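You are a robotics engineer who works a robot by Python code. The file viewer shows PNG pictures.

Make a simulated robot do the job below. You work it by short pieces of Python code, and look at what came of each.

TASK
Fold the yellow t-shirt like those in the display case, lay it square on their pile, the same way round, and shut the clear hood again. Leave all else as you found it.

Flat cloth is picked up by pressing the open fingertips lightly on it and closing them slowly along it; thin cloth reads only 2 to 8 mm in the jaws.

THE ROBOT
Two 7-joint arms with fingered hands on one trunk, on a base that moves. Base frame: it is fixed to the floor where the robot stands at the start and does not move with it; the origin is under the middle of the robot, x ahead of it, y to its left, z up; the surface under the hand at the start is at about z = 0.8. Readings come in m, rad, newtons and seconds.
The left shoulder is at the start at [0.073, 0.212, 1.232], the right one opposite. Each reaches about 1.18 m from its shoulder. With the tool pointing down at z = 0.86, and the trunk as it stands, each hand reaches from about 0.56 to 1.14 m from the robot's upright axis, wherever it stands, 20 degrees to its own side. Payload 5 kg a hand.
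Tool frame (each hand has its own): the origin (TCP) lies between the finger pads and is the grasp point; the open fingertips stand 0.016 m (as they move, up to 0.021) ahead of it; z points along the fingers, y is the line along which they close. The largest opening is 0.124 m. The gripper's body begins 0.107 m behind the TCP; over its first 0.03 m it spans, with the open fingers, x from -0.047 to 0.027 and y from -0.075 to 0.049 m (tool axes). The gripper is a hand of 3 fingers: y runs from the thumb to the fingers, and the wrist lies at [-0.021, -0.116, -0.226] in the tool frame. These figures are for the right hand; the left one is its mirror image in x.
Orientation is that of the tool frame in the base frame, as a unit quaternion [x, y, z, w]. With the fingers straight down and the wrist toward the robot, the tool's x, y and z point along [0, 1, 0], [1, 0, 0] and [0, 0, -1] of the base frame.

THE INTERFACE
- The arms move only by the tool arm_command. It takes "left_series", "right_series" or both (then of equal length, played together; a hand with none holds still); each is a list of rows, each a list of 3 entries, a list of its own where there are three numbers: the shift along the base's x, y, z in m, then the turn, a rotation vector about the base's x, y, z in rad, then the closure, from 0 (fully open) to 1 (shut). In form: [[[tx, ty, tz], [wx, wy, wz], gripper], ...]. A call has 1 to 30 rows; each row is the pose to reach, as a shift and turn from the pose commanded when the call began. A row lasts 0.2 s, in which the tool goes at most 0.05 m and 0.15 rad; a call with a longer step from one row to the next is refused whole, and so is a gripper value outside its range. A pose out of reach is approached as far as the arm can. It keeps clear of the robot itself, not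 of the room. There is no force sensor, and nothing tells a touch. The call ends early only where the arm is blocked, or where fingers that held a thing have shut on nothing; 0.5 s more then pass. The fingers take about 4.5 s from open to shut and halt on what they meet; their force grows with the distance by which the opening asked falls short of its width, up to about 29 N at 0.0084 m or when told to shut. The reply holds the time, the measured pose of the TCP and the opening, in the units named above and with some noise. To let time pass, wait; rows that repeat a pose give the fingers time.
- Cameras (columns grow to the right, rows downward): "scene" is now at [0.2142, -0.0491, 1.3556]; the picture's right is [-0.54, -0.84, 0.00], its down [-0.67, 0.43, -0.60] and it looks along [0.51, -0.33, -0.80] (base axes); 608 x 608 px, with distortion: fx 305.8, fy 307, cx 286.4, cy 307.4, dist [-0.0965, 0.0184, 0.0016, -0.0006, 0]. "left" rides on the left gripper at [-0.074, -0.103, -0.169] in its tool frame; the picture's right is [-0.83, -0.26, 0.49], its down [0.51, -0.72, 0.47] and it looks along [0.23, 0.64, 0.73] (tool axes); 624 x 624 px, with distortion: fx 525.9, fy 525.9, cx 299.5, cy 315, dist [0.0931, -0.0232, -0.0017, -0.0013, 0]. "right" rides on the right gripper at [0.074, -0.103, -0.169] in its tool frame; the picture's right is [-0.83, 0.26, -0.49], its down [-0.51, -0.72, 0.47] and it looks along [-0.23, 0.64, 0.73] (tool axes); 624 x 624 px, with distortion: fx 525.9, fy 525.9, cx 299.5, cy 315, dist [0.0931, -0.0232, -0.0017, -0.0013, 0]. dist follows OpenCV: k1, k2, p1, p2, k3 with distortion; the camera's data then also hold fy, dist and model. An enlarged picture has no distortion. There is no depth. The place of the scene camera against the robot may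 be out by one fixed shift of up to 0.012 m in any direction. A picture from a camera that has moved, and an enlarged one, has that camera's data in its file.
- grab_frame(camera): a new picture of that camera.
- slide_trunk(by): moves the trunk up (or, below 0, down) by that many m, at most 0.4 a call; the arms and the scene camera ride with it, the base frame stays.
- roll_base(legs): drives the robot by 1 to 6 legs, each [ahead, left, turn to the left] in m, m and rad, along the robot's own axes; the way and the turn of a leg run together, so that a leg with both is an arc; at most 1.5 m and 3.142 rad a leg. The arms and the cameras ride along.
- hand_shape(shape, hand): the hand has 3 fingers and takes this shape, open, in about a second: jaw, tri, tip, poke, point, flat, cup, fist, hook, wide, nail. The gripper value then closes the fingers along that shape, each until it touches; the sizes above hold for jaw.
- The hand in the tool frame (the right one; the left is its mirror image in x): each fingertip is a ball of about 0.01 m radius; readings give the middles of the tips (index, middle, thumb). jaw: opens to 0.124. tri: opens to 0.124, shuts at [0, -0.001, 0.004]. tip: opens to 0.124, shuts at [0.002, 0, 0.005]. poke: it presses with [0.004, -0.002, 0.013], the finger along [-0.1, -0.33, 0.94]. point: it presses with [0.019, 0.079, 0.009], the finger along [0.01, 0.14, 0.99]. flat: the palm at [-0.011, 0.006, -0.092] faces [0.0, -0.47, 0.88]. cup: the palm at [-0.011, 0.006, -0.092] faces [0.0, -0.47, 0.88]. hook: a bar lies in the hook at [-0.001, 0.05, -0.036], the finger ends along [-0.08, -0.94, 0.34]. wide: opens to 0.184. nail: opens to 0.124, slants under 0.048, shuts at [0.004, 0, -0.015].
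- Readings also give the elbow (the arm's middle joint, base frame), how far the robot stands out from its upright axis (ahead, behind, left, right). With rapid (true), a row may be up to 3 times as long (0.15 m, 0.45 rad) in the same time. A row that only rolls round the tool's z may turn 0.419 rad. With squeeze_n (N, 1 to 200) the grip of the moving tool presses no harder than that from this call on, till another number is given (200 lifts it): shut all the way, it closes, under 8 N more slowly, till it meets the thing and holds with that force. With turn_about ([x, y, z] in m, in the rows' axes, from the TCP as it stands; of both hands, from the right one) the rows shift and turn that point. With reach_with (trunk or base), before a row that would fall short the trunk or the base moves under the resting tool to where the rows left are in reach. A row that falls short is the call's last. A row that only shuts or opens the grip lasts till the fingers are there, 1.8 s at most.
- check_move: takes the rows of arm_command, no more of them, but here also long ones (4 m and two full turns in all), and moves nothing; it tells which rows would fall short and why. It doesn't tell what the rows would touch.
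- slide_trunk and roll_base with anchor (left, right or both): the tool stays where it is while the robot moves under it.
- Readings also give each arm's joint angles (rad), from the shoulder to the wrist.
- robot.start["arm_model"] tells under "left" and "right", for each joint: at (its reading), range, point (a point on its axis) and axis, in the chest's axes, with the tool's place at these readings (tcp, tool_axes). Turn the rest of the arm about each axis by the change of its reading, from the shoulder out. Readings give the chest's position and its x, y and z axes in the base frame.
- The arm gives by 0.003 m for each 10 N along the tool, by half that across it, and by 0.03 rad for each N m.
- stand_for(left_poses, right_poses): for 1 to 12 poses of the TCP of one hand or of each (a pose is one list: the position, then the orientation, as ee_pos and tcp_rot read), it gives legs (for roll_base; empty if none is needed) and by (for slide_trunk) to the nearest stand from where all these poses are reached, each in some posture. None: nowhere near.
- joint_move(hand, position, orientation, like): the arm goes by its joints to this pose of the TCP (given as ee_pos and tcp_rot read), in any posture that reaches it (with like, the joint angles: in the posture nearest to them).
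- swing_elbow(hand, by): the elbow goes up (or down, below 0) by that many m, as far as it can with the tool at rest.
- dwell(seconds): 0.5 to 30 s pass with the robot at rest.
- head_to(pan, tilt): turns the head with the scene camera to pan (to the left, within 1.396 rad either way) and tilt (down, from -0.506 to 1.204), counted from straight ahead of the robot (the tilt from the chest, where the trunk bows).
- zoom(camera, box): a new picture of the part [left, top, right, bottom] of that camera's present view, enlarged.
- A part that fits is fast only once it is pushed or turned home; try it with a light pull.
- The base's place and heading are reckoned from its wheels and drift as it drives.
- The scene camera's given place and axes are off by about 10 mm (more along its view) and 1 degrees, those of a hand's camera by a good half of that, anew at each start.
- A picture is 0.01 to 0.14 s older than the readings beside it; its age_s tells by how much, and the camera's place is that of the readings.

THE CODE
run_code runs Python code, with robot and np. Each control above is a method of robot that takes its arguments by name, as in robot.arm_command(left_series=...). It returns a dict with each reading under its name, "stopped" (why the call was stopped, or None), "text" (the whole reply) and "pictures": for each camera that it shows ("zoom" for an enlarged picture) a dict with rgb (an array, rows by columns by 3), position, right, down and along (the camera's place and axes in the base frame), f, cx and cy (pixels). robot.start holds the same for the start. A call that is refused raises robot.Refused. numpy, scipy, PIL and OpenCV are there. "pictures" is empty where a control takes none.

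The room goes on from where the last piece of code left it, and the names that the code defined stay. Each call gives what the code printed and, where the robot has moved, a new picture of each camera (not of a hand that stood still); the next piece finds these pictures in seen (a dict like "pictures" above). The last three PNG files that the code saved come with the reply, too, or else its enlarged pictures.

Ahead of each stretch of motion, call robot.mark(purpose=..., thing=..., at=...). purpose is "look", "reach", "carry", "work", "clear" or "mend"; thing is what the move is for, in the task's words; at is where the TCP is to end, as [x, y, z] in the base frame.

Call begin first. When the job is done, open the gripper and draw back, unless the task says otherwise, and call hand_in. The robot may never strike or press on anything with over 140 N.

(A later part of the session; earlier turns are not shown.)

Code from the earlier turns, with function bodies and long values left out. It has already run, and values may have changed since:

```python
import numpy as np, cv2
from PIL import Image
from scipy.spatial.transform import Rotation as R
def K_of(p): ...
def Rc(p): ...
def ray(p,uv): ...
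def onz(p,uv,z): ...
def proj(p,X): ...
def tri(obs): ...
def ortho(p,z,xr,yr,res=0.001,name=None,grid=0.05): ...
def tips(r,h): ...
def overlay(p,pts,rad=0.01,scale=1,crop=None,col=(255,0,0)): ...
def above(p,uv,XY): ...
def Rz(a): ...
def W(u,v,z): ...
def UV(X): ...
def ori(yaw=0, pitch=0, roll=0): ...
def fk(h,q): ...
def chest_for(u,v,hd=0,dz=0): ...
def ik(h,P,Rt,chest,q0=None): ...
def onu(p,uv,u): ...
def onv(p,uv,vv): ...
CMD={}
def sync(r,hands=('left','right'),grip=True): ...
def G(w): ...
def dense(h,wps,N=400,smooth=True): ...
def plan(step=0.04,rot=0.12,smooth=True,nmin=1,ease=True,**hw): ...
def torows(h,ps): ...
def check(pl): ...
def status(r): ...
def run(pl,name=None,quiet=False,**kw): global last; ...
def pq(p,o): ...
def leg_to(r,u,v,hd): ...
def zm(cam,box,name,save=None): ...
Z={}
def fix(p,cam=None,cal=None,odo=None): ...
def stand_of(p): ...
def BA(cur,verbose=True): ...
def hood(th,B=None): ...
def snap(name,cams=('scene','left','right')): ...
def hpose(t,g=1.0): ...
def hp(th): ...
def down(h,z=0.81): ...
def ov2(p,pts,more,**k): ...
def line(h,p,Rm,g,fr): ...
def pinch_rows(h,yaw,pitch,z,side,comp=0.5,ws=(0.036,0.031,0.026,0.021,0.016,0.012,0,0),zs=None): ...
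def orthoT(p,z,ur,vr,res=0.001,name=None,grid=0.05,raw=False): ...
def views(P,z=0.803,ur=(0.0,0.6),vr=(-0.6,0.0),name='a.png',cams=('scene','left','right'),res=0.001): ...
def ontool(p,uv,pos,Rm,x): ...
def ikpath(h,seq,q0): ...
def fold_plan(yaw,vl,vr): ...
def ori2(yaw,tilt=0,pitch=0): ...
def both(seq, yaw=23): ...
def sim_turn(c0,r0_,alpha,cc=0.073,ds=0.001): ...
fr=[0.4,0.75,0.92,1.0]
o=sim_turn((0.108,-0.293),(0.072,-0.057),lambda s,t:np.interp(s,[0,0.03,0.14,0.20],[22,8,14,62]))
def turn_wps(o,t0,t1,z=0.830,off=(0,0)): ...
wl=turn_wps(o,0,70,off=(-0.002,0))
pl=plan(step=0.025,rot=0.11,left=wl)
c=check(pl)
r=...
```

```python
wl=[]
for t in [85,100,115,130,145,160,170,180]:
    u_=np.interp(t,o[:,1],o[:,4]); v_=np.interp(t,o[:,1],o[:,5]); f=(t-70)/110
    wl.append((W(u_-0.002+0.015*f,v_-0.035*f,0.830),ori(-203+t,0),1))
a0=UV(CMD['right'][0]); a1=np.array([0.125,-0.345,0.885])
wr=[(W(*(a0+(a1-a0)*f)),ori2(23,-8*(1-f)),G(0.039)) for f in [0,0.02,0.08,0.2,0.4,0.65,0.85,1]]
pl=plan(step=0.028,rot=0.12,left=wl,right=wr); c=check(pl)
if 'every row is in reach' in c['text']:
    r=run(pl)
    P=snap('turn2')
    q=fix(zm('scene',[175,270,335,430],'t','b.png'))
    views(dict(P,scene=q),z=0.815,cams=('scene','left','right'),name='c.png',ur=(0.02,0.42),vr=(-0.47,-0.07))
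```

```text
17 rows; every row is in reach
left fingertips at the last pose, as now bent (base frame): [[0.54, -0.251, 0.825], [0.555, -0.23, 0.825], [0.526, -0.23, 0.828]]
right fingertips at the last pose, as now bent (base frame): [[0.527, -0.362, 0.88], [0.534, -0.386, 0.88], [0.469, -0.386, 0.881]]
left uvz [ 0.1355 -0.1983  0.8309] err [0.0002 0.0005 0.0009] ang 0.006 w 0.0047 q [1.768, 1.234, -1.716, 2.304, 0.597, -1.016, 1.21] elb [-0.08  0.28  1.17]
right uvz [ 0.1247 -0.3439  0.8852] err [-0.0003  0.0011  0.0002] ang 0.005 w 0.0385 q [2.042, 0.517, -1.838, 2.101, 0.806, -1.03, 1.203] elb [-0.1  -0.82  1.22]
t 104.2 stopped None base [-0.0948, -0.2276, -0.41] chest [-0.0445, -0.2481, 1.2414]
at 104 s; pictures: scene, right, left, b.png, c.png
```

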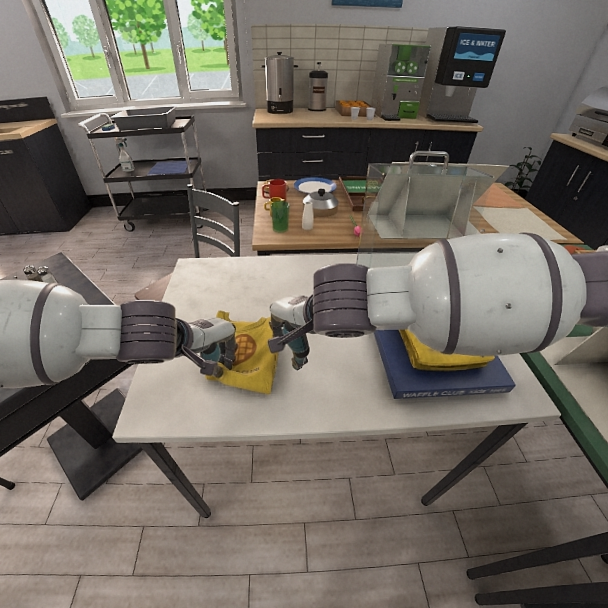

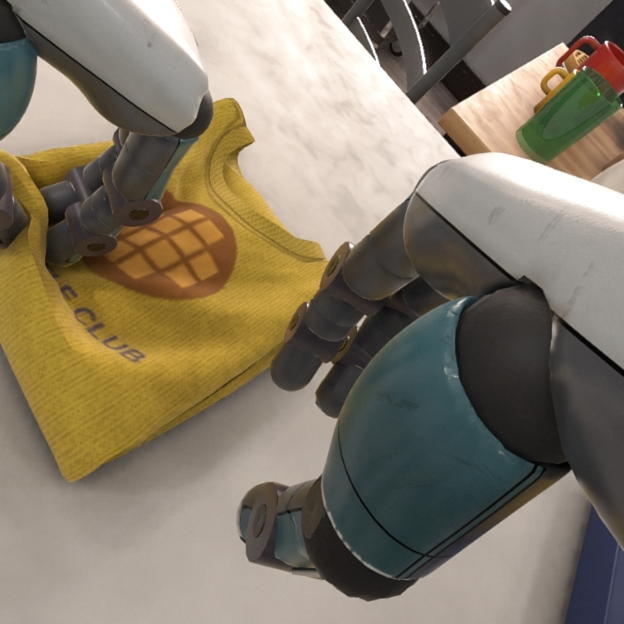

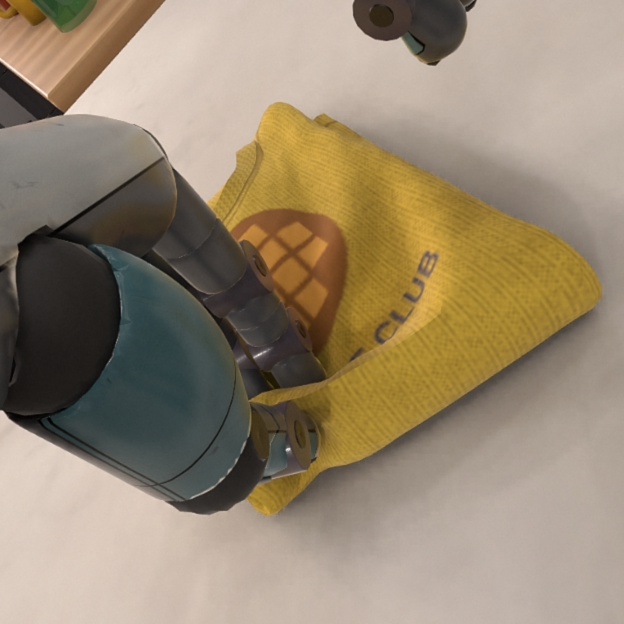

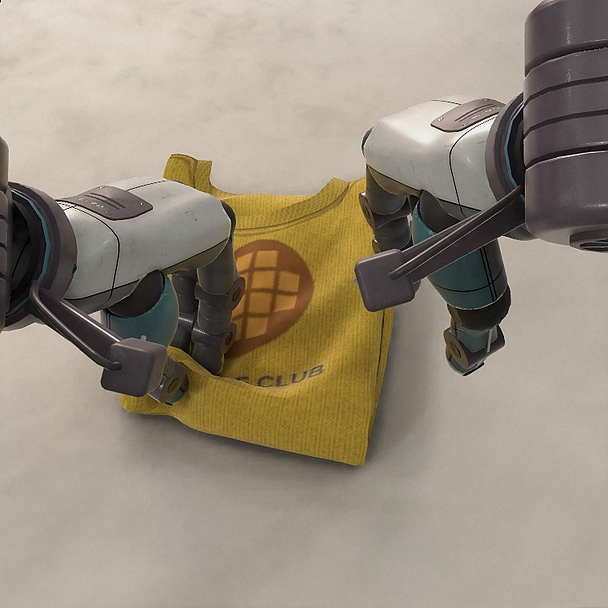

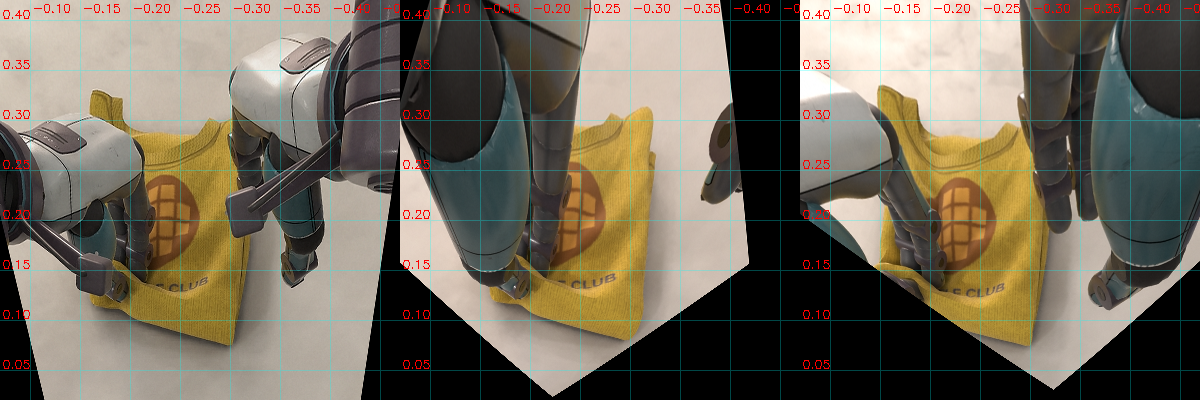

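```python
print(UV(onz(P['right'],(72,481),0.808)),UV(onz(P['right'],(270,362),0.808)),UV(onz(P['right'],(15,372),0.808)))
robot.mark(purpose='reach',thing='fold of the folded t-shirt',at=list(W(0.105,-0.287,0.818)))
pl=plan(step=0.025,right=[(W(0.11,-0.305,0.868),ori(20,1,4),G(0.038)),(W(0.105,-0.288,0.845),ori(18,1,6),G(0.038))]); c=check(pl)
r=run(pl)
P=snap('hov6')
q=fix(zm('scene',[180,290,320,430],'t','b.png'))
Image.fromarray(np.hstack([ov2(P['right'],[],down('right',0.812))[:608],ov2(q,[],down('right',0.812))])).save('a.png')
print(UV(tips(r,'right')))
```

```text
[ 0.0779 -0.2995  0.808 ] [ 0.1997 -0.3173  0.808 ] [ 0.0893 -0.2461  0.808 ]
5 rows; every row is in reach
right fingertips at the last pose, as now bent (base frame): [[0.517, -0.305, 0.842], [0.522, -0.329, 0.839], [0.46, -0.323, 0.841]]
left uvz [ 0.1352 -0.1981  0.8309] err [0.     0.0006 0.0009] ang 0.005 w 0.0047 q [1.768, 1.234, -1.716, 2.304, 0.597, -1.014, 1.206] elb [-0.08  0.28  1.17]
right uvz [ 0.1047 -0.2874  0.8453] err [-0.0003  0.0006  0.0003] ang 0.005 w 0.0377 q [1.913, 0.442, -1.813, 2.094, 0.663, -1.077, 1.398] elb [-0.08 -0.79  1.16]
t 105.8 stopped None base [-0.0948, -0.2276, -0.41] chest [-0.0447, -0.2482, 1.2419]
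[[ 0.129  -0.2695  0.8415]
 [ 0.137  -0.293   0.8398]
 [ 0.0759 -0.2957  0.8408]]
at 106 s; pictures: scene, right, b.png, a.png
```

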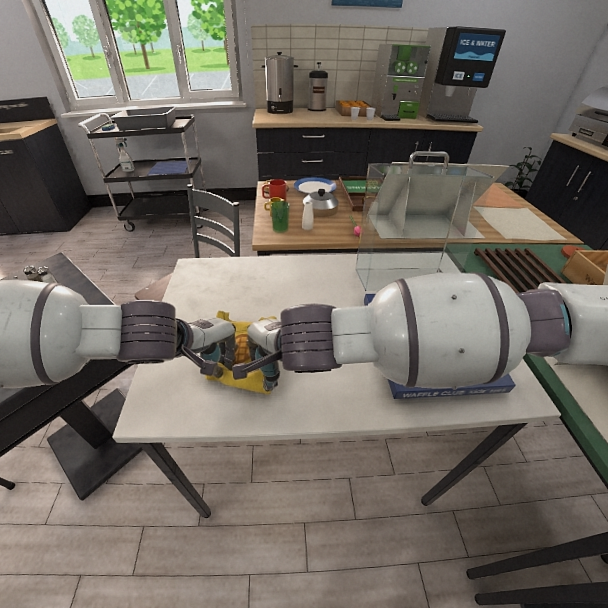

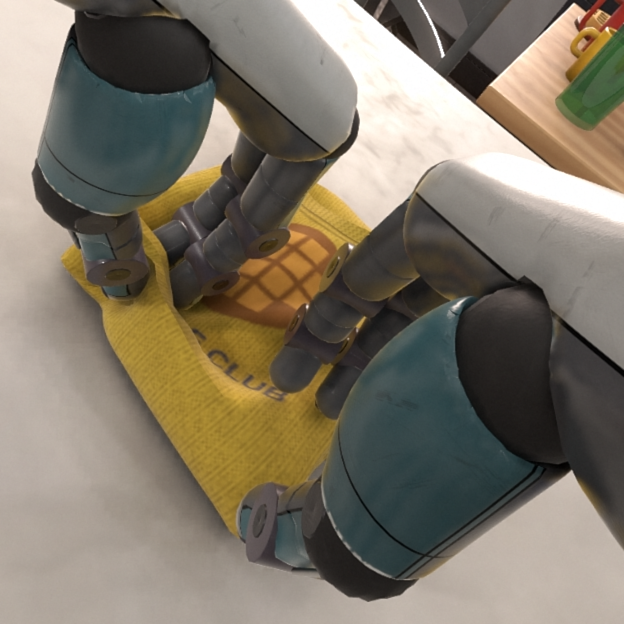

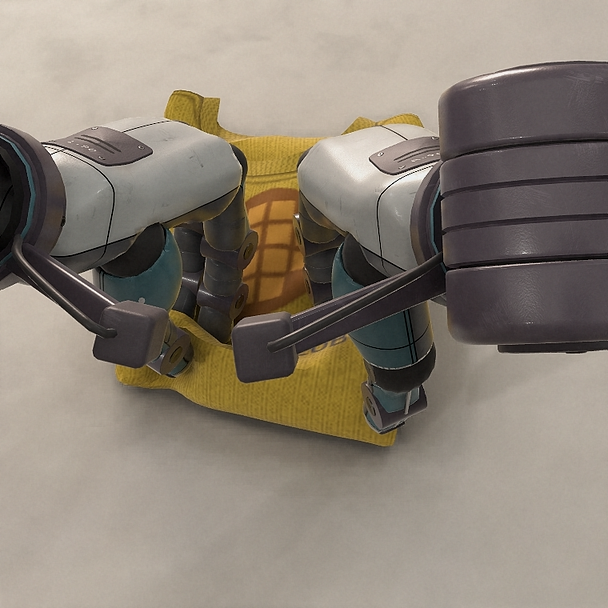

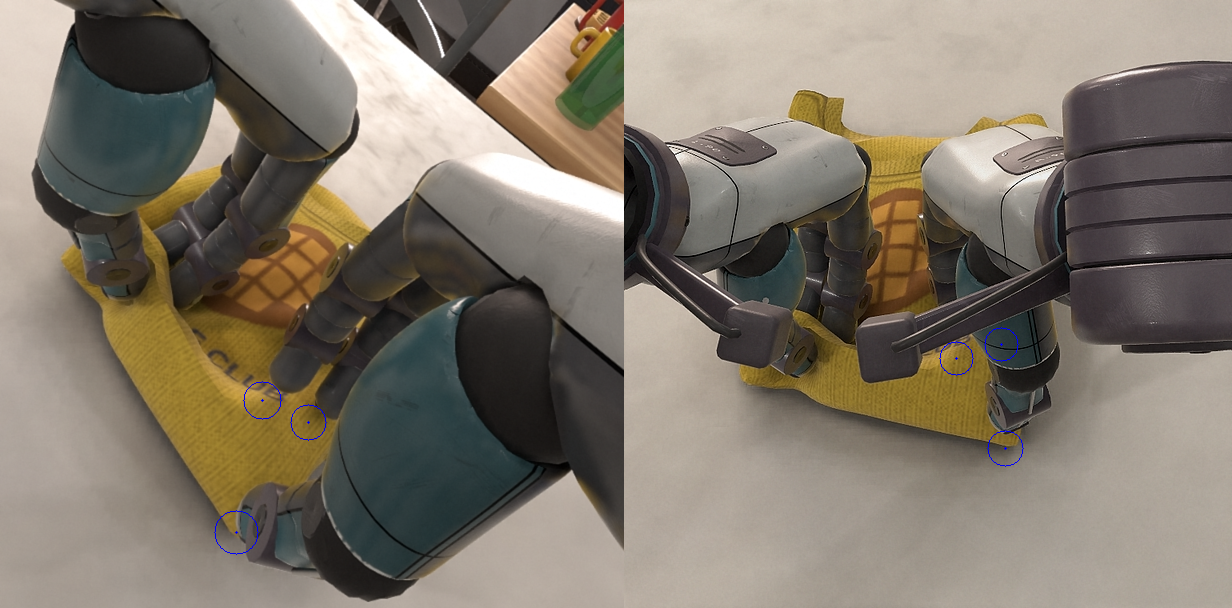

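```python
fr=[0.4,0.75,0.92,1.0]
r=run({'right':line('right',W(0.112,-0.281,0.8170),ori(18,1,5),G(0.038),fr)})
print(r['right_fingertips'])
P=snap('dn6'); zm('left',[400,120,624,344],'t','b.png')
r=run({'right':pinch_rows('right',18,1,0.8165,+1,comp=0.4,ws=(0.038,0.031,0.025,0.019,0.013,0,0)) and [(p,ori(18,1,5),g) for p,_,g in pinch_rows('right',18,1,0.8165,+1,comp=0.4,ws=(0.038,0.031,0.025,0.019,0.013,0,0))]},squeeze_n=22)
print(r['right_fingertips'],r['left_fingertips'])
P=snap('cl6')
zm('left',[400,120,624,344],'t','c.png'); zm('right',[30,170,230,370],'t','a.png');
```

```text
left uvz [ 0.1349 -0.1978  0.8309] err [-0.0003  0.0009  0.0009] ang 0.005 w 0.0047 q [1.765, 1.232, -1.717, 2.302, 0.595, -1.012, 1.208] elb [-0.08  0.28  1.17]
right uvz [ 0.112  -0.2803  0.8194] err [-0.      0.0007  0.0024] ang 0.005 w 0.0372 q [1.878, 0.41, -1.836, 2.049, 0.614, -1.068, 1.405] elb [-0.08 -0.78  1.15]
t 107.2 stopped None base [-0.0948, -0.2276, -0.41] chest [-0.0455, -0.2477, 1.2426]
[[0.0091, 0.0286, 0.0052], [-0.0162, 0.0266, 0.0038], [0.0005, -0.03, 0.0041]]
left uvz [ 0.1349 -0.198   0.8309] err [-0.0003  0.0007  0.0009] ang 0.005 w 0.0047 q [1.765, 1.232, -1.717, 2.302, 0.595, -1.012, 1.208] elb [-0.08  0.28  1.17]
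right uvz [ 0.119  -0.2777  0.8194] err [-0.0003  0.001   0.0029] ang 0.003 w 0.0143 q [1.878, 0.401, -1.831, 2.028, 0.625, -1.059, 1.395] elb [-0.07 -0.77  1.14]
t 109.1 stopped None base [-0.0948, -0.2276, -0.41] chest [-0.0455, -0.2479, 1.2425]
[[0.0086, 0.0145, 0.0038], [-0.0145, 0.0158, 0.0037], [0.0004, -0.0084, 0.0013]] [[-0.008, 0.012, 0.0053], [0.016, 0.0131, 0.0048], [0.0029, -0.0101, 0.0029]]
at 110 s; pictures: scene, right, b.png, c.png, a.png
```

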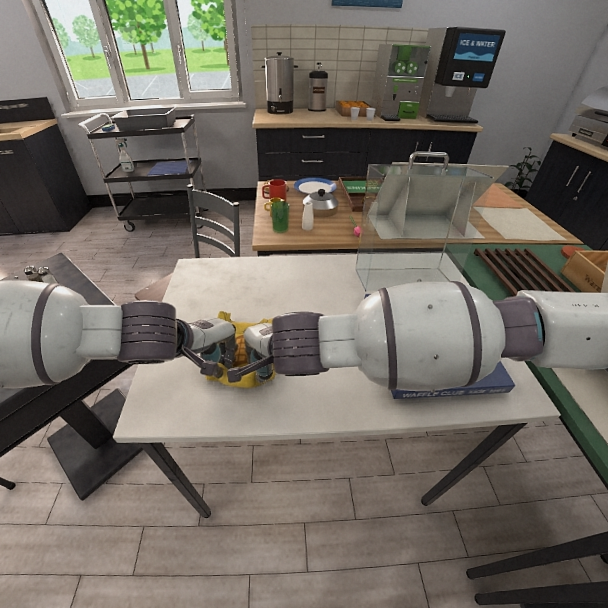

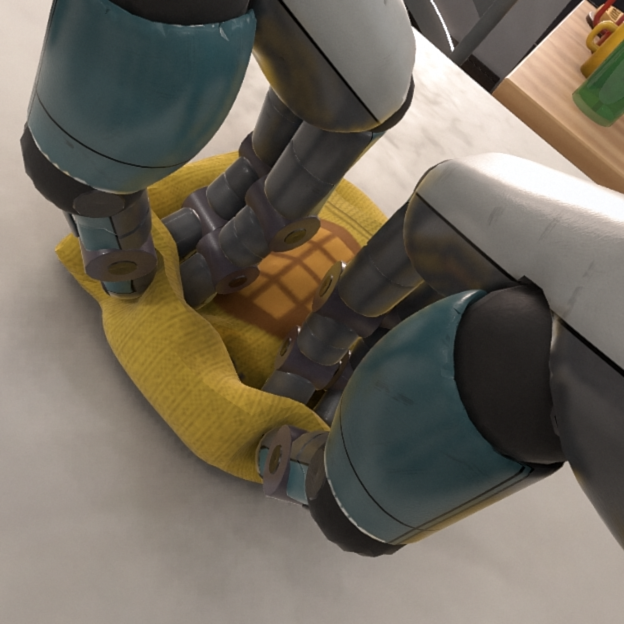

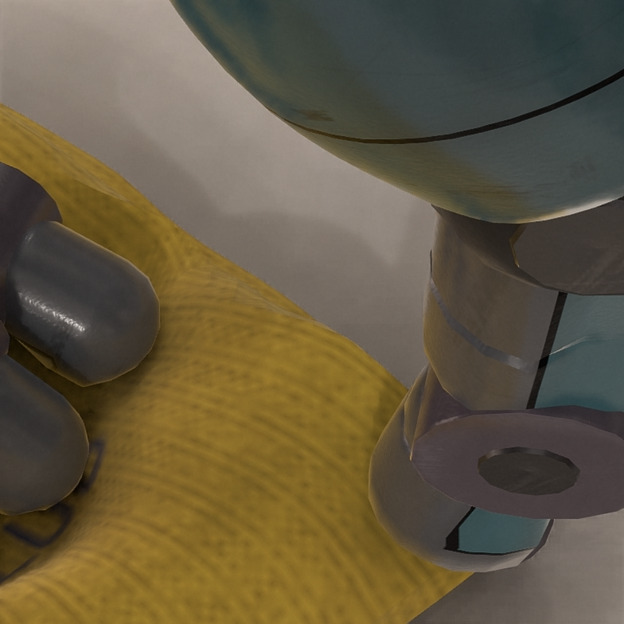

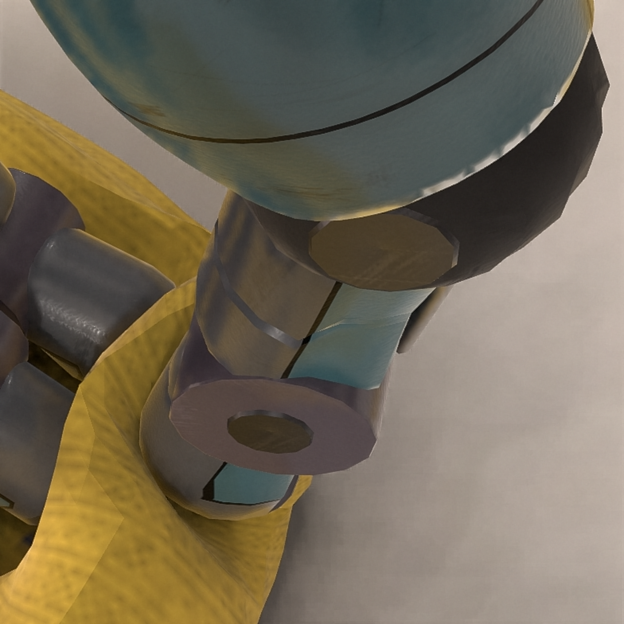

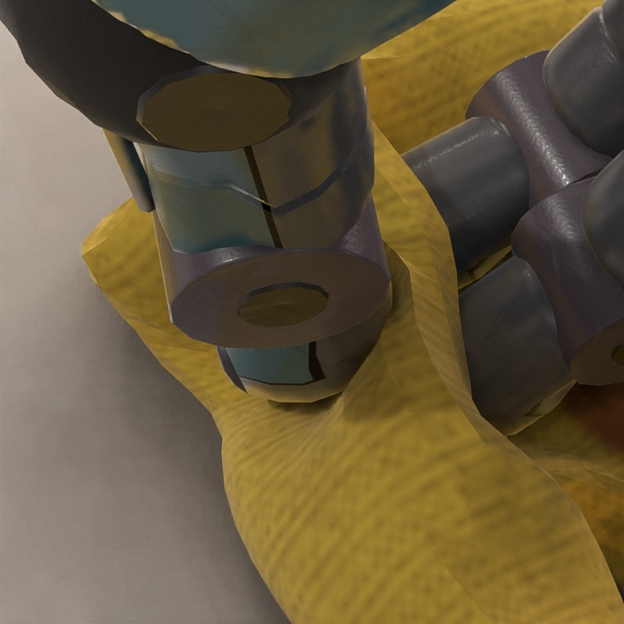

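```python
p3=fix(Z['pile3']); hl=fix(Z['hov3_left']); al=fix(Z['apex2_left']); gr=fix(Z['grip_right']); pr=fix(Z['pre_right']); ps=fix(Z['pileside'])
for n,ob in [('tipL',[(p3,(92,142)),(hl,(203,125)),(al,(293,162)),(ps,(198,116))]),('tipL+r',[(p3,(92,142)),(gr,(57,393)),(pr,(48,417))]),('tipR',[(p3,(248,101)),(hl,(148,76)),(al,(269,119))])]:
    X,e=tri(ob); print(n,UV(X),np.round(e,4))
for uv in [(130,422),(200,460),(260,500)]: print('top profile',onu(gr,uv,0.12),onu(gr,uv,0.2))
q=fix(Z['hov4_scene'])
Image.fromarray(np.hstack([orthoT(p3,0.868,(0.04,0.38),(-0.86,-0.54),0.0006),orthoT(fix(Z['hov4_scene']),0.868,(0.04,0.38),(-0.86,-0.54),0.0006)])).save('a.png')
Image.fromarray(orthoT(al,0.868,(0.04,0.38),(-0.86,-0.54),0.0006)).save('b.png')
```

```text
tipL [ 0.3212 -0.648   0.8614] [0.0014 0.0014 0.0015 0.0002]
tipL+r [ 0.2902 -0.6135  0.8754] [0.023  0.0122 0.0109]
tipR [ 0.3223 -0.7469  0.8617] [0.0012 0.0013 0.0009]
top profile [ 0.12   -0.6483  0.8761] [ 0.2    -0.6546  0.8753]
top profile [ 0.12   -0.6898  0.875 ] [ 0.2    -0.7075  0.8738]
top profile [ 0.12   -0.7298  0.8708] [ 0.2    -0.7587  0.8685]
at 110 s; pictures: a.png, b.png
```

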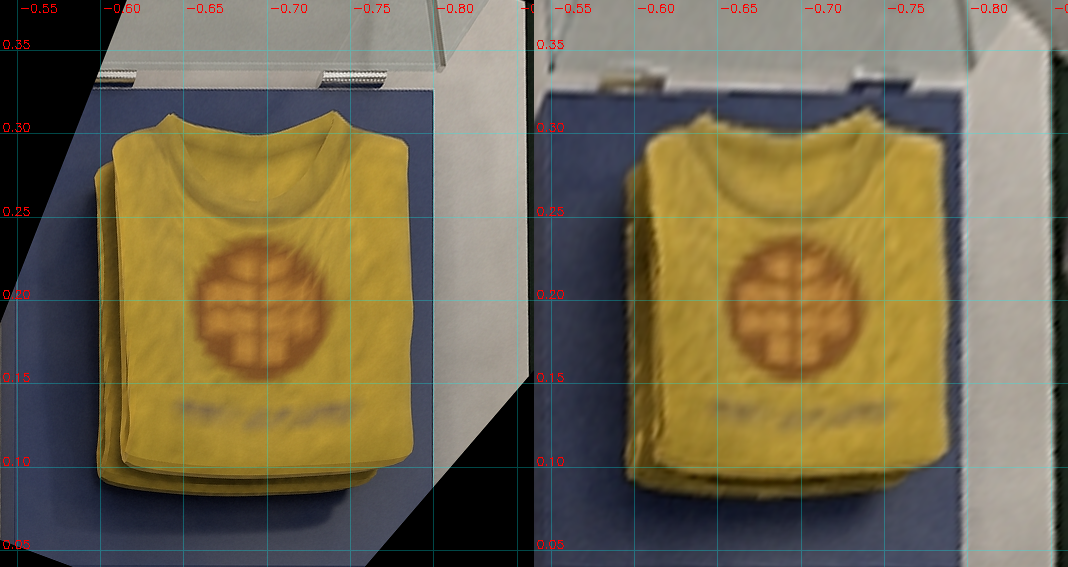

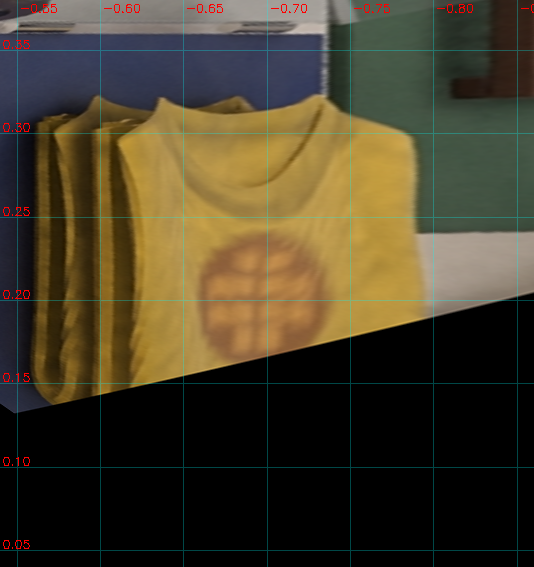

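```python
def pair(u,v,z,tilt,s=0.104,g=1,du=0.0,roll=3,gl=None):
    # v: midpoint between the two pinches; z for the right hand
    return (W(u+du/2,v+s/2,z+0.004),ori2(-23,tilt),g if gl is None else gl),(W(u-du/2,v-s/2,z),ori2(21,tilt)@R.from_rotvec([0,np.radians(roll),0]).as_matrix(),g)
def pairs(L): 
    x=[pair(*a[:4],**(a[4] if len(a)>4 else {})) for a in L]; return [a for a,b in x],[b for a,b in x]
robot.mark(purpose='carry',thing='folded yellow t-shirt',at=list(W(0.145,-0.704,0.895)))
up=[(0.132,-0.241,0.845,2,dict(s=0.092,du=0.012,roll=4)),(0.17,-0.245,0.92,7,dict(s=0.102,du=0.005)),(0.25,-0.255,1.02,12),(0.29,-0.29,1.095,15)]
rest=[(0.30,-0.40,1.11,15),(0.31,-0.60,1.11,15),(0.33,-0.704,1.10,15),(0.31,-0.704,1.05,15),(0.21,-0.704,0.96,12),(0.147,-0.704,0.895,5)]
wl,wr=pairs(up+rest); c=check(plan(left=wl,right=wr))
wl,wr=pairs(up); pl=plan(step=0.028,left=wl,right=wr)
if 'every row is in reach' in c['text']:
    r=run(pl); print(r['left_fingertips'],r['right_fingertips'])
    P=snap('hang')
    zm('scene',[185,170,355,340],'t','a.png')
```

```text
28 rows; every row is in reach
left fingertips at the last pose, as now bent (base frame): [[0.478, -0.698, 0.895], [0.492, -0.678, 0.896], [0.465, -0.677, 0.897]]
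right fingertips at the last pose, as now bent (base frame): [[0.468, -0.776, 0.891], [0.472, -0.799, 0.892], [0.445, -0.788, 0.893]]
left uvz [ 0.2899 -0.2384  1.1002] err [-0.0001 -0.0004  0.0012] ang 0.003 w 0.0043 q [2.11, 1.108, -1.499, 2.126, 0.895, -1.171, 0.953] elb [-0.03  0.24  1.25]
right uvz [ 0.2899 -0.3408  1.0957] err [-0.0001  0.0012  0.0007] ang 0.003 w 0.0077 q [2.238, 0.454, -1.677, 1.829, 0.981, -0.939, 1.005] elb [-0.09 -0.79  1.31]
t 112.9 stopped None base [-0.0948, -0.2276, -0.41] chest [-0.0446, -0.2483, 1.2426]
[[-0.0103, 0.0121, 0.0051], [0.016, 0.0131, 0.0048], [0.0014, -0.0101, 0.0017]] [[0.0091, 0.0157, 0.0042], [-0.0151, 0.0118, 0.0037], [0.0021, -0.0078, 0.0024]]
at 113 s; pictures: scene, right, left, a.png
```

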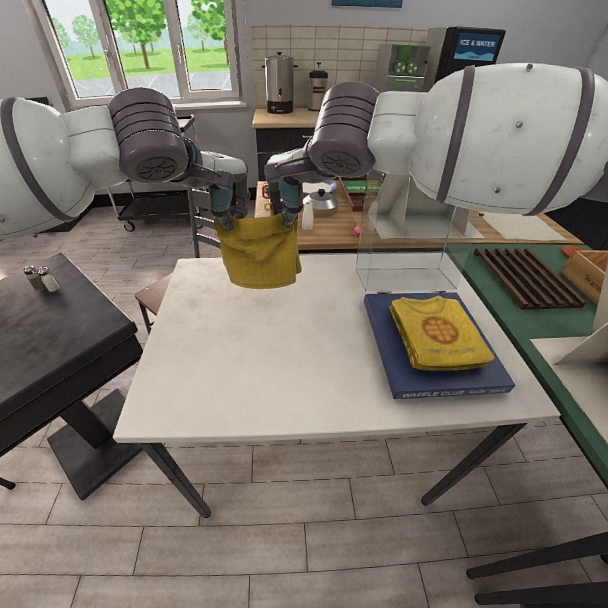

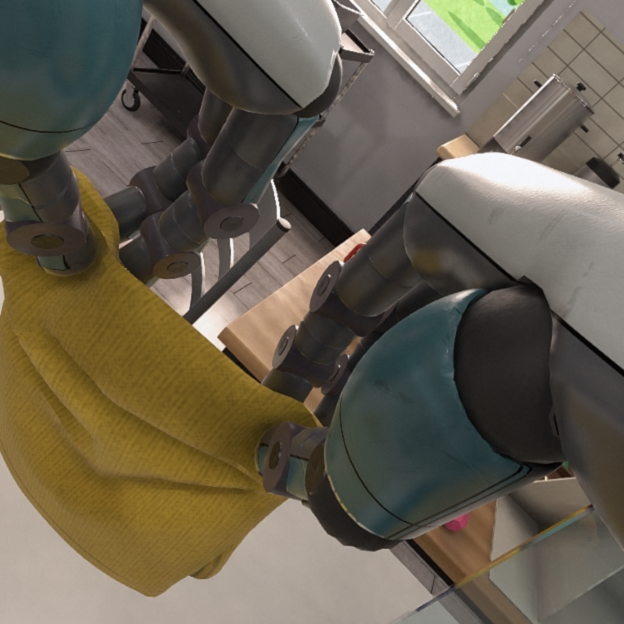

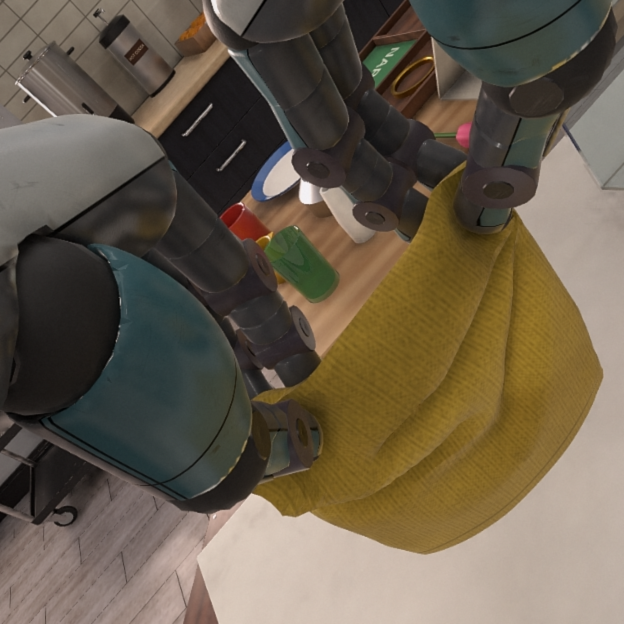

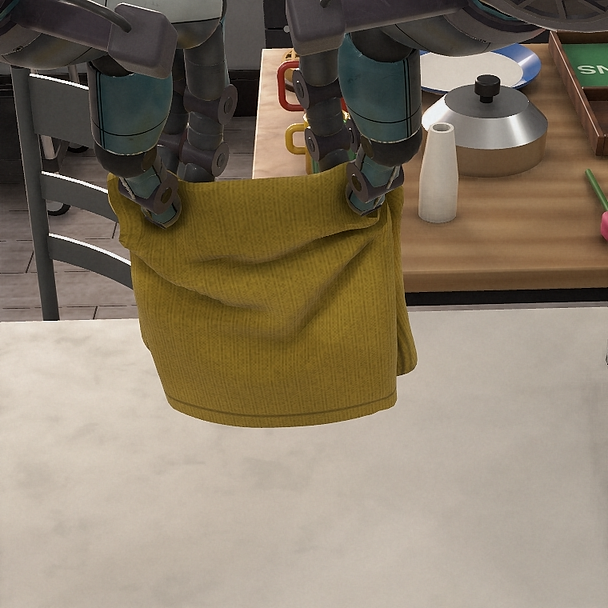

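```python
q=fix(Z['t'])
for n,ob in [('hem R',[(q,(397,403)),(P['left'],(604,376)),(P['right'],(153,597))]),('hem L',[(q,(171,406)),(P['left'],(425,554))]),('shoulder R',[(q,(412,373)),(P['right'],(208,578))])]:
    X,e=tri(ob); print(n,UV(X),np.round(e,4))
print(onu(q,(285,428),0.25),onu(q,(285,428),0.27))
```

```text
hem R [ 0.3073 -0.3624  0.9243] [0.0048 0.0029 0.0033]
hem L [ 0.3264 -0.209   0.9132] [0. 0.]
shoulder R [ 0.3288 -0.3778  0.9355] [0.0004 0.0004]
[ 0.25   -0.2929  0.9542] [ 0.27   -0.2916  0.9376]
at 113 s; pictures: none, as the robot has not moved
```

```python
wl,wr=pairs([(0.291,-0.40,1.093,15,dict(s=0.108)),(0.293,-0.60,1.082,15,dict(s=0.109)),(0.295,-0.685,1.072,15,dict(s=0.109)),(0.295,-0.700,1.062,15,dict(s=0.109))])
pl=plan(step=0.028,left=wl,right=wr)
# soften the stop
for h in pl:
    a,b=pl[h][-2],pl[h][-1]; pl[h].insert(-1,((a[0]*0.3+b[0]*0.7),b[1],b[2]))
r=run(pl); print(r['left_fingertips'],r['right_fingertips'])
P=snap('over')
zm('scene',[365,220,525,380],'t','a.png');
```

```text
left uvz [ 0.2949 -0.6456  1.0672] err [-0.0001 -0.0001  0.0012] ang 0.004 w 0.004 q [2.089, 0.248, -1.56, 1.588, 0.742, -1.353, 1.237] elb [ 0.11 -0.14  1.25]
right uvz [ 0.2945 -0.7511  1.0632] err [-0.0005  0.0034  0.0012] ang 0.007 w 0.0077 q [2.176, 0.991, -1.698, 1.621, 1.588, -0.654, 0.014] elb [-0.28 -0.96  1.26]
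t 118.7 stopped None base [-0.0948, -0.2275, -0.41] chest [-0.0448, -0.248, 1.2427]
[[-0.0103, 0.0121, 0.0051], [0.016, 0.0131, 0.0048], [0.0014, -0.0101, 0.0017]] [[0.0105, 0.0169, 0.0052], [-0.0151, 0.0118, 0.0037], [0.0021, -0.0078, 0.0024]]
at 119 s; pictures: scene, right, left, a.png
```

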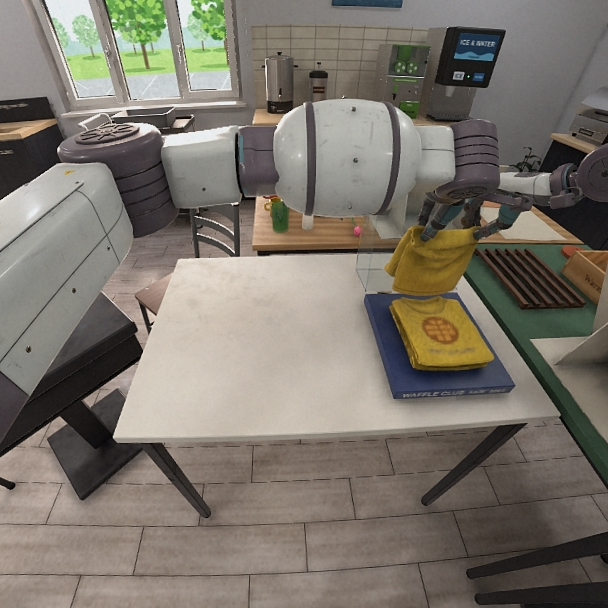

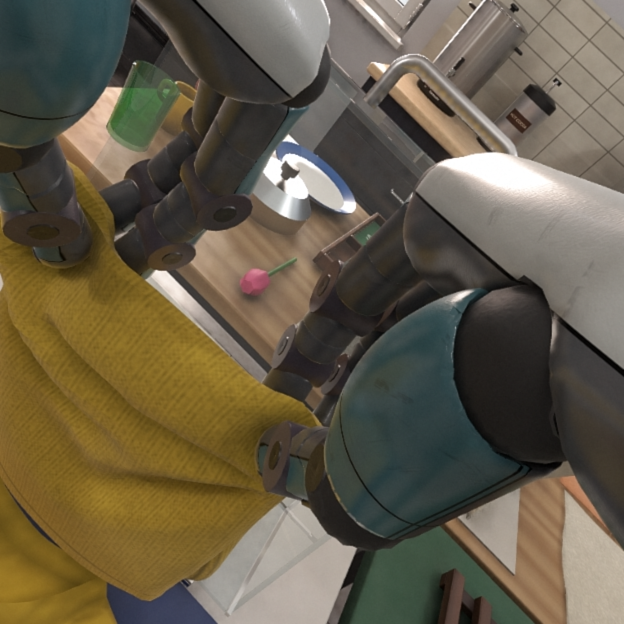

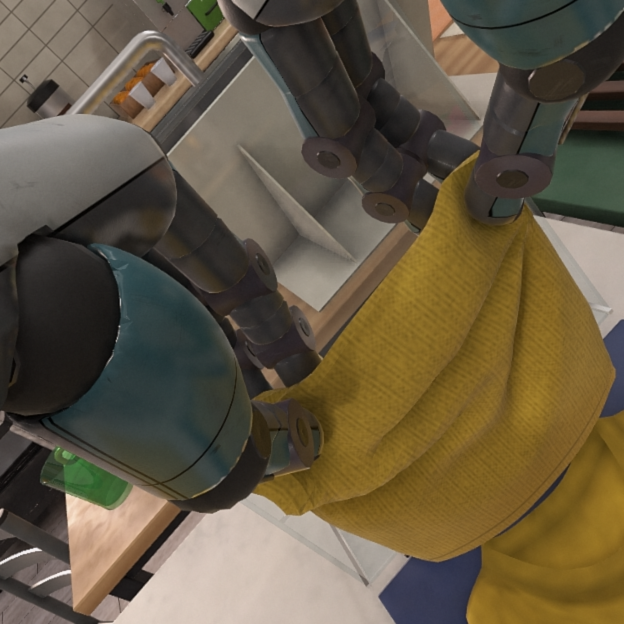

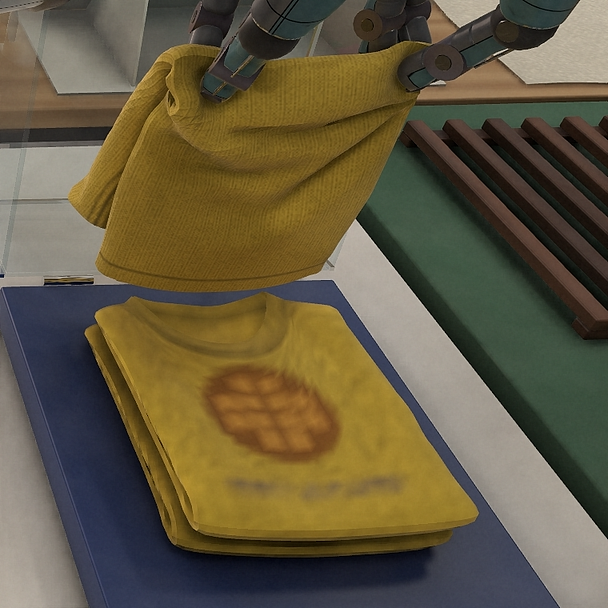

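```python
q=fix(Z['t'])
for n,ob in [('hem R',[(q,(322,268)),(P['left'],(616,378)),(P['right'],(147,601))]),('hem L',[(q,(98,270)),(P['left'],(440,562))]),('pile shoulder L',[(q,(97,312)),(P['left'],(482,548))]),('pile shoulder R',[(q,(335,307)),(P['right'],(108,586)),(P['left'],(601,418))])]:
    X,e=tri(ob); print(n,UV(X),np.round(e,4))
print(onv(q,(69,197),-0.61),onv(q,(69,197),-0.62))
```

```text
hem R [ 0.3033 -0.7688  0.8968] [0.0002 0.0007 0.0009]
hem L [ 0.324  -0.6194  0.8791] [0.0031 0.0031]
pile shoulder L [ 0.3426 -0.6385  0.8199] [0.0033 0.0033]
pile shoulder R [ 0.2846 -0.7519  0.897 ] [0.0213 0.0085 0.0129]
[ 0.3925 -0.61    0.8989] [ 0.4156 -0.62    0.8819]
at 119 s; pictures: none, as the robot has not moved
```

```python
k=dict(s=0.105)
wl,wr=pairs([(0.276,-0.700,1.047,15,k),(0.24,-0.700,1.012,15,k),(0.197,-0.700,0.960,13,k),(0.168,-0.700,0.920,10,k),(0.156,-0.700,0.903,8,k)])
pl=plan(step=0.02,left=wl,right=wr)
r=run(pl); print(r['left_fingertips'],r['right_fingertips'])
P=snap('laid')
q=fix(zm('scene',[365,260,525,420],'t','a.png'))
views(dict(P,scene=q),z=0.885,cams=('scene','left','right'),name='c.png',ur=(0.02,0.42),vr=(-0.9,-0.5))
```

```text
left uvz [ 0.1571 -0.6472  0.9085] err [0.0011 0.0003 0.0015] ang 0.004 w 0.004 q [1.916, 0.225, -1.665, 1.799, 0.627, -1.447, 1.497] elb [ 0.11 -0.15  1.16]
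right uvz [ 0.1562 -0.7504  0.9046] err [0.0002 0.0021 0.0016] ang 0.004 w 0.0077 q [2.07, 1.189, -1.848, 1.89, 1.372, -0.548, 0.175] elb [-0.37 -0.99  1.23]
t 122.3 stopped None base [-0.0948, -0.2276, -0.41] chest [-0.0445, -0.2481, 1.2415]
[[-0.0103, 0.0121, 0.0051], [0.0159, 0.0129, 0.0055], [0.0014, -0.0101, 0.0017]] [[0.0105, 0.0169, 0.0052], [-0.0151, 0.0118, 0.0037], [0.0021, -0.0078, 0.0024]]
at 122 s; pictures: scene, right, left, a.png, c.png
```

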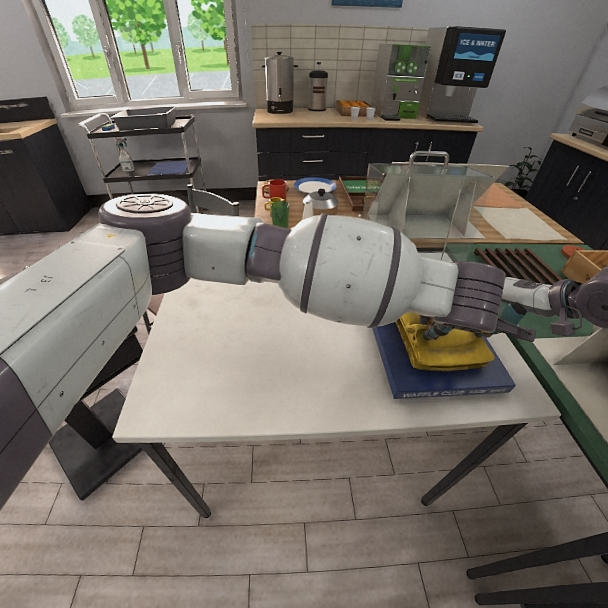

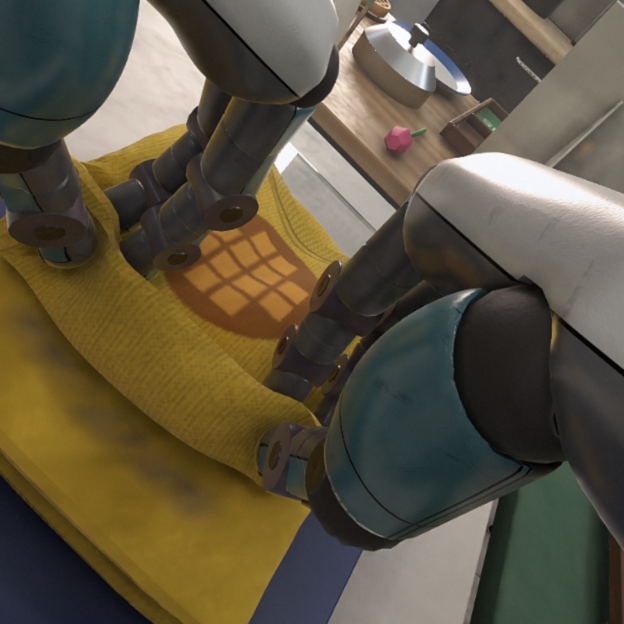

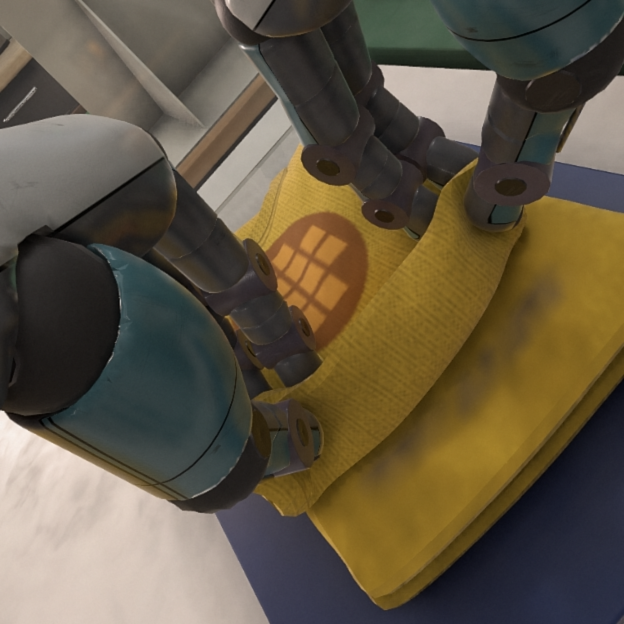

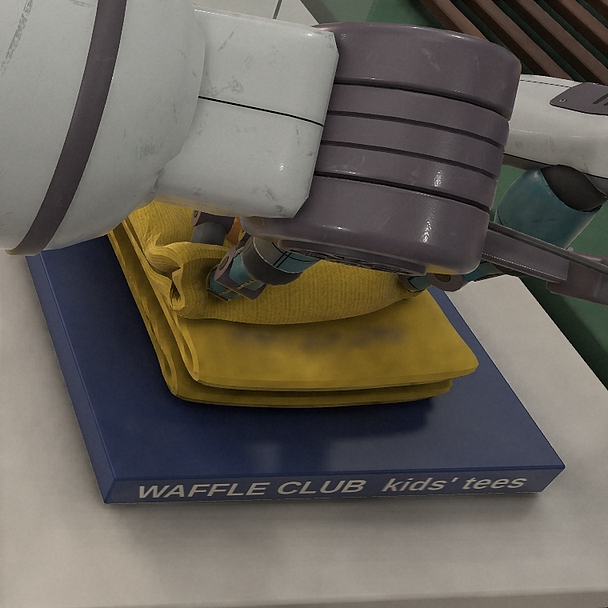

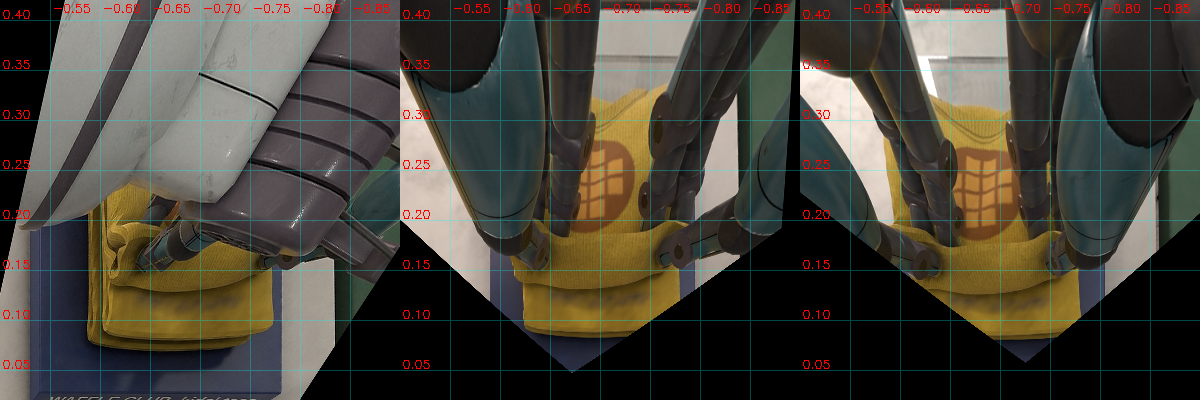

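```python
wl,wr=pairs([(0.142,-0.704,0.900,6,k),(0.128,-0.707,0.897,3,k)])
pl=plan(step=0.008,left=wl,right=wr)
r=run(pl); print(r['left_fingertips'],r['right_fingertips'])
P=snap('laid2')
q=fix(zm('scene',[365,270,525,430],'t','a.png'))
views(dict(P,scene=q),z=0.885,cams=('scene','left','right'),name='c.png',ur=(0.02,0.42),vr=(-0.9,-0.5))
```

```text
left uvz [ 0.1294 -0.6547  0.9036] err [ 0.0014 -0.0002  0.0026] ang 0.008 w 0.0043 q [1.894, 0.206, -1.632, 1.801, 0.695, -1.468, 1.496] elb [ 0.1  -0.16  1.15]
right uvz [ 0.1284 -0.7569  0.8985] err [0.0004 0.0026 0.0015] ang 0.004 w 0.0075 q [2.077, 1.213, -1.848, 1.908, 1.431, -0.632, 0.141] elb [-0.38 -0.99  1.23]
t 124.0 stopped None base [-0.0948, -0.2276, -0.41] chest [-0.0444, -0.248, 1.2415]
[[-0.0103, 0.0121, 0.0051], [0.0159, 0.0129, 0.0055], [0.0022, -0.0108, 0.0026]] [[0.0103, 0.0144, 0.0053], [-0.0151, 0.0118, 0.0037], [0.0021, -0.0078, 0.0024]]
at 124 s; pictures: scene, right, left, a.png, c.png
```

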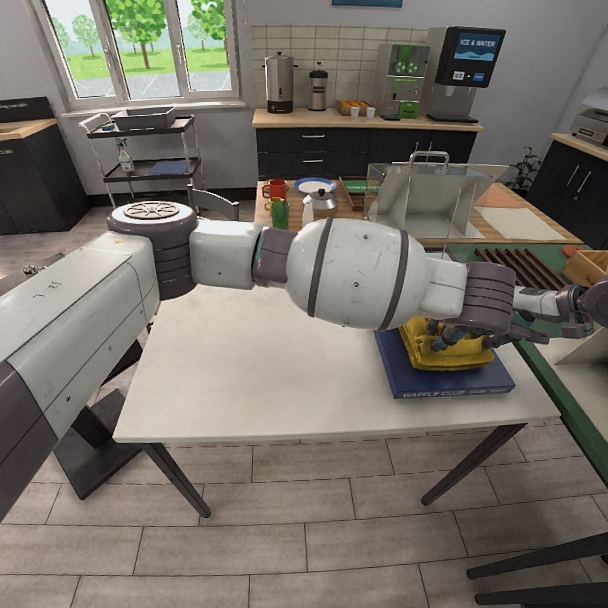

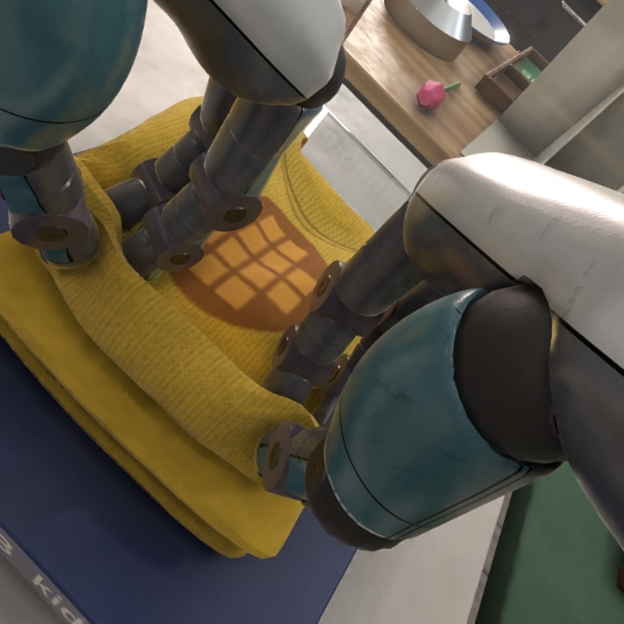

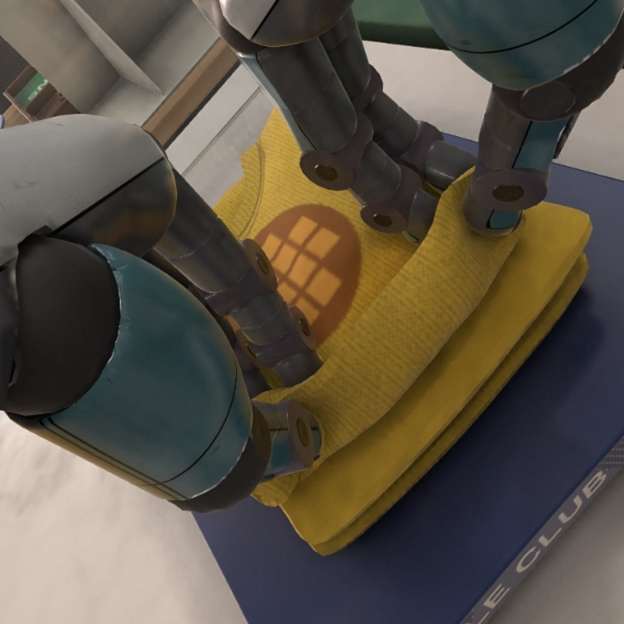

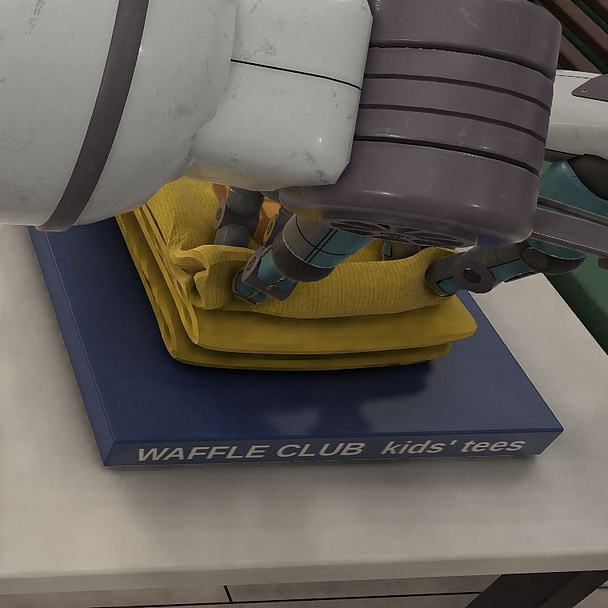

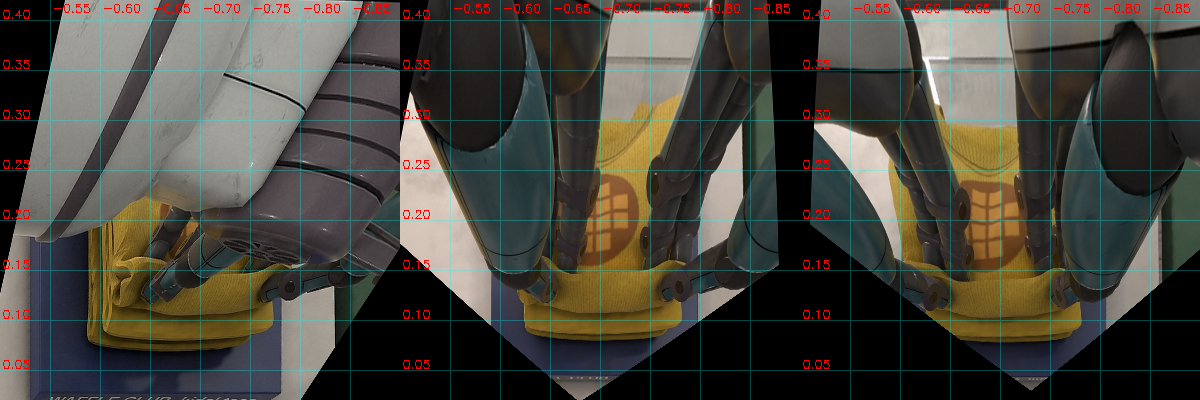

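```python
robot.mark(purpose='clear',thing='folded yellow t-shirt',at=list(W(0.09,-0.707,0.96)))
L=[(0.126,-0.707,0.898,2,dict(s=0.105,g=G(0.015))),(0.122,-0.707,0.898,1,dict(s=0.106,g=G(0.021))),(0.118,-0.707,0.899,0,dict(s=0.107,g=G(0.027))),(0.114,-0.707,0.901,-2,dict(s=0.109,g=G(0.034))),(0.110,-0.707,0.906,-4,dict(s=0.111,g=G(0.041))),
   (0.105,-0.707,0.914,-5,dict(s=0.113,g=G(0.045))),(0.10,-0.707,0.928,-5,dict(s=0.116,g=G(0.045))),(0.095,-0.707,0.948,-4,dict(s=0.125,g=G(0.045))),(0.092,-0.705,0.965,-3,dict(s=0.14,g=G(0.045)))]
wl,wr=pairs(L)
r=run({'left':wl,'right':wr})
P=snap('rel6')
q=fix(zm('scene',[365,270,525,430],'t','a.png'))
views(dict(P,scene=q),z=0.885,cams=('scene','left','right'),name='c.png',ur=(0.02,0.42),vr=(-0.9,-0.5))
```

```text
left uvz [ 0.093  -0.6337  0.9686] err [ 0.001   0.0013 -0.0004] ang 0.004 w 0.0447 q [1.953, 0.248, -1.534, 1.897, 0.885, -1.541, 1.494] elb [ 0.11 -0.14  1.18]
right uvz [ 0.092  -0.7747  0.965 ] err [0.     0.0003 0.    ] ang 0.003 w 0.0418 q [2.194, 1.272, -1.813, 1.939, 1.604, -0.857, 0.063] elb [-0.41 -0.99  1.25]
t 126.4 stopped None base [-0.0948, -0.2276, -0.41] chest [-0.044, -0.2486, 1.2406]
at 126 s; pictures: scene, right, left, a.png, c.png
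```

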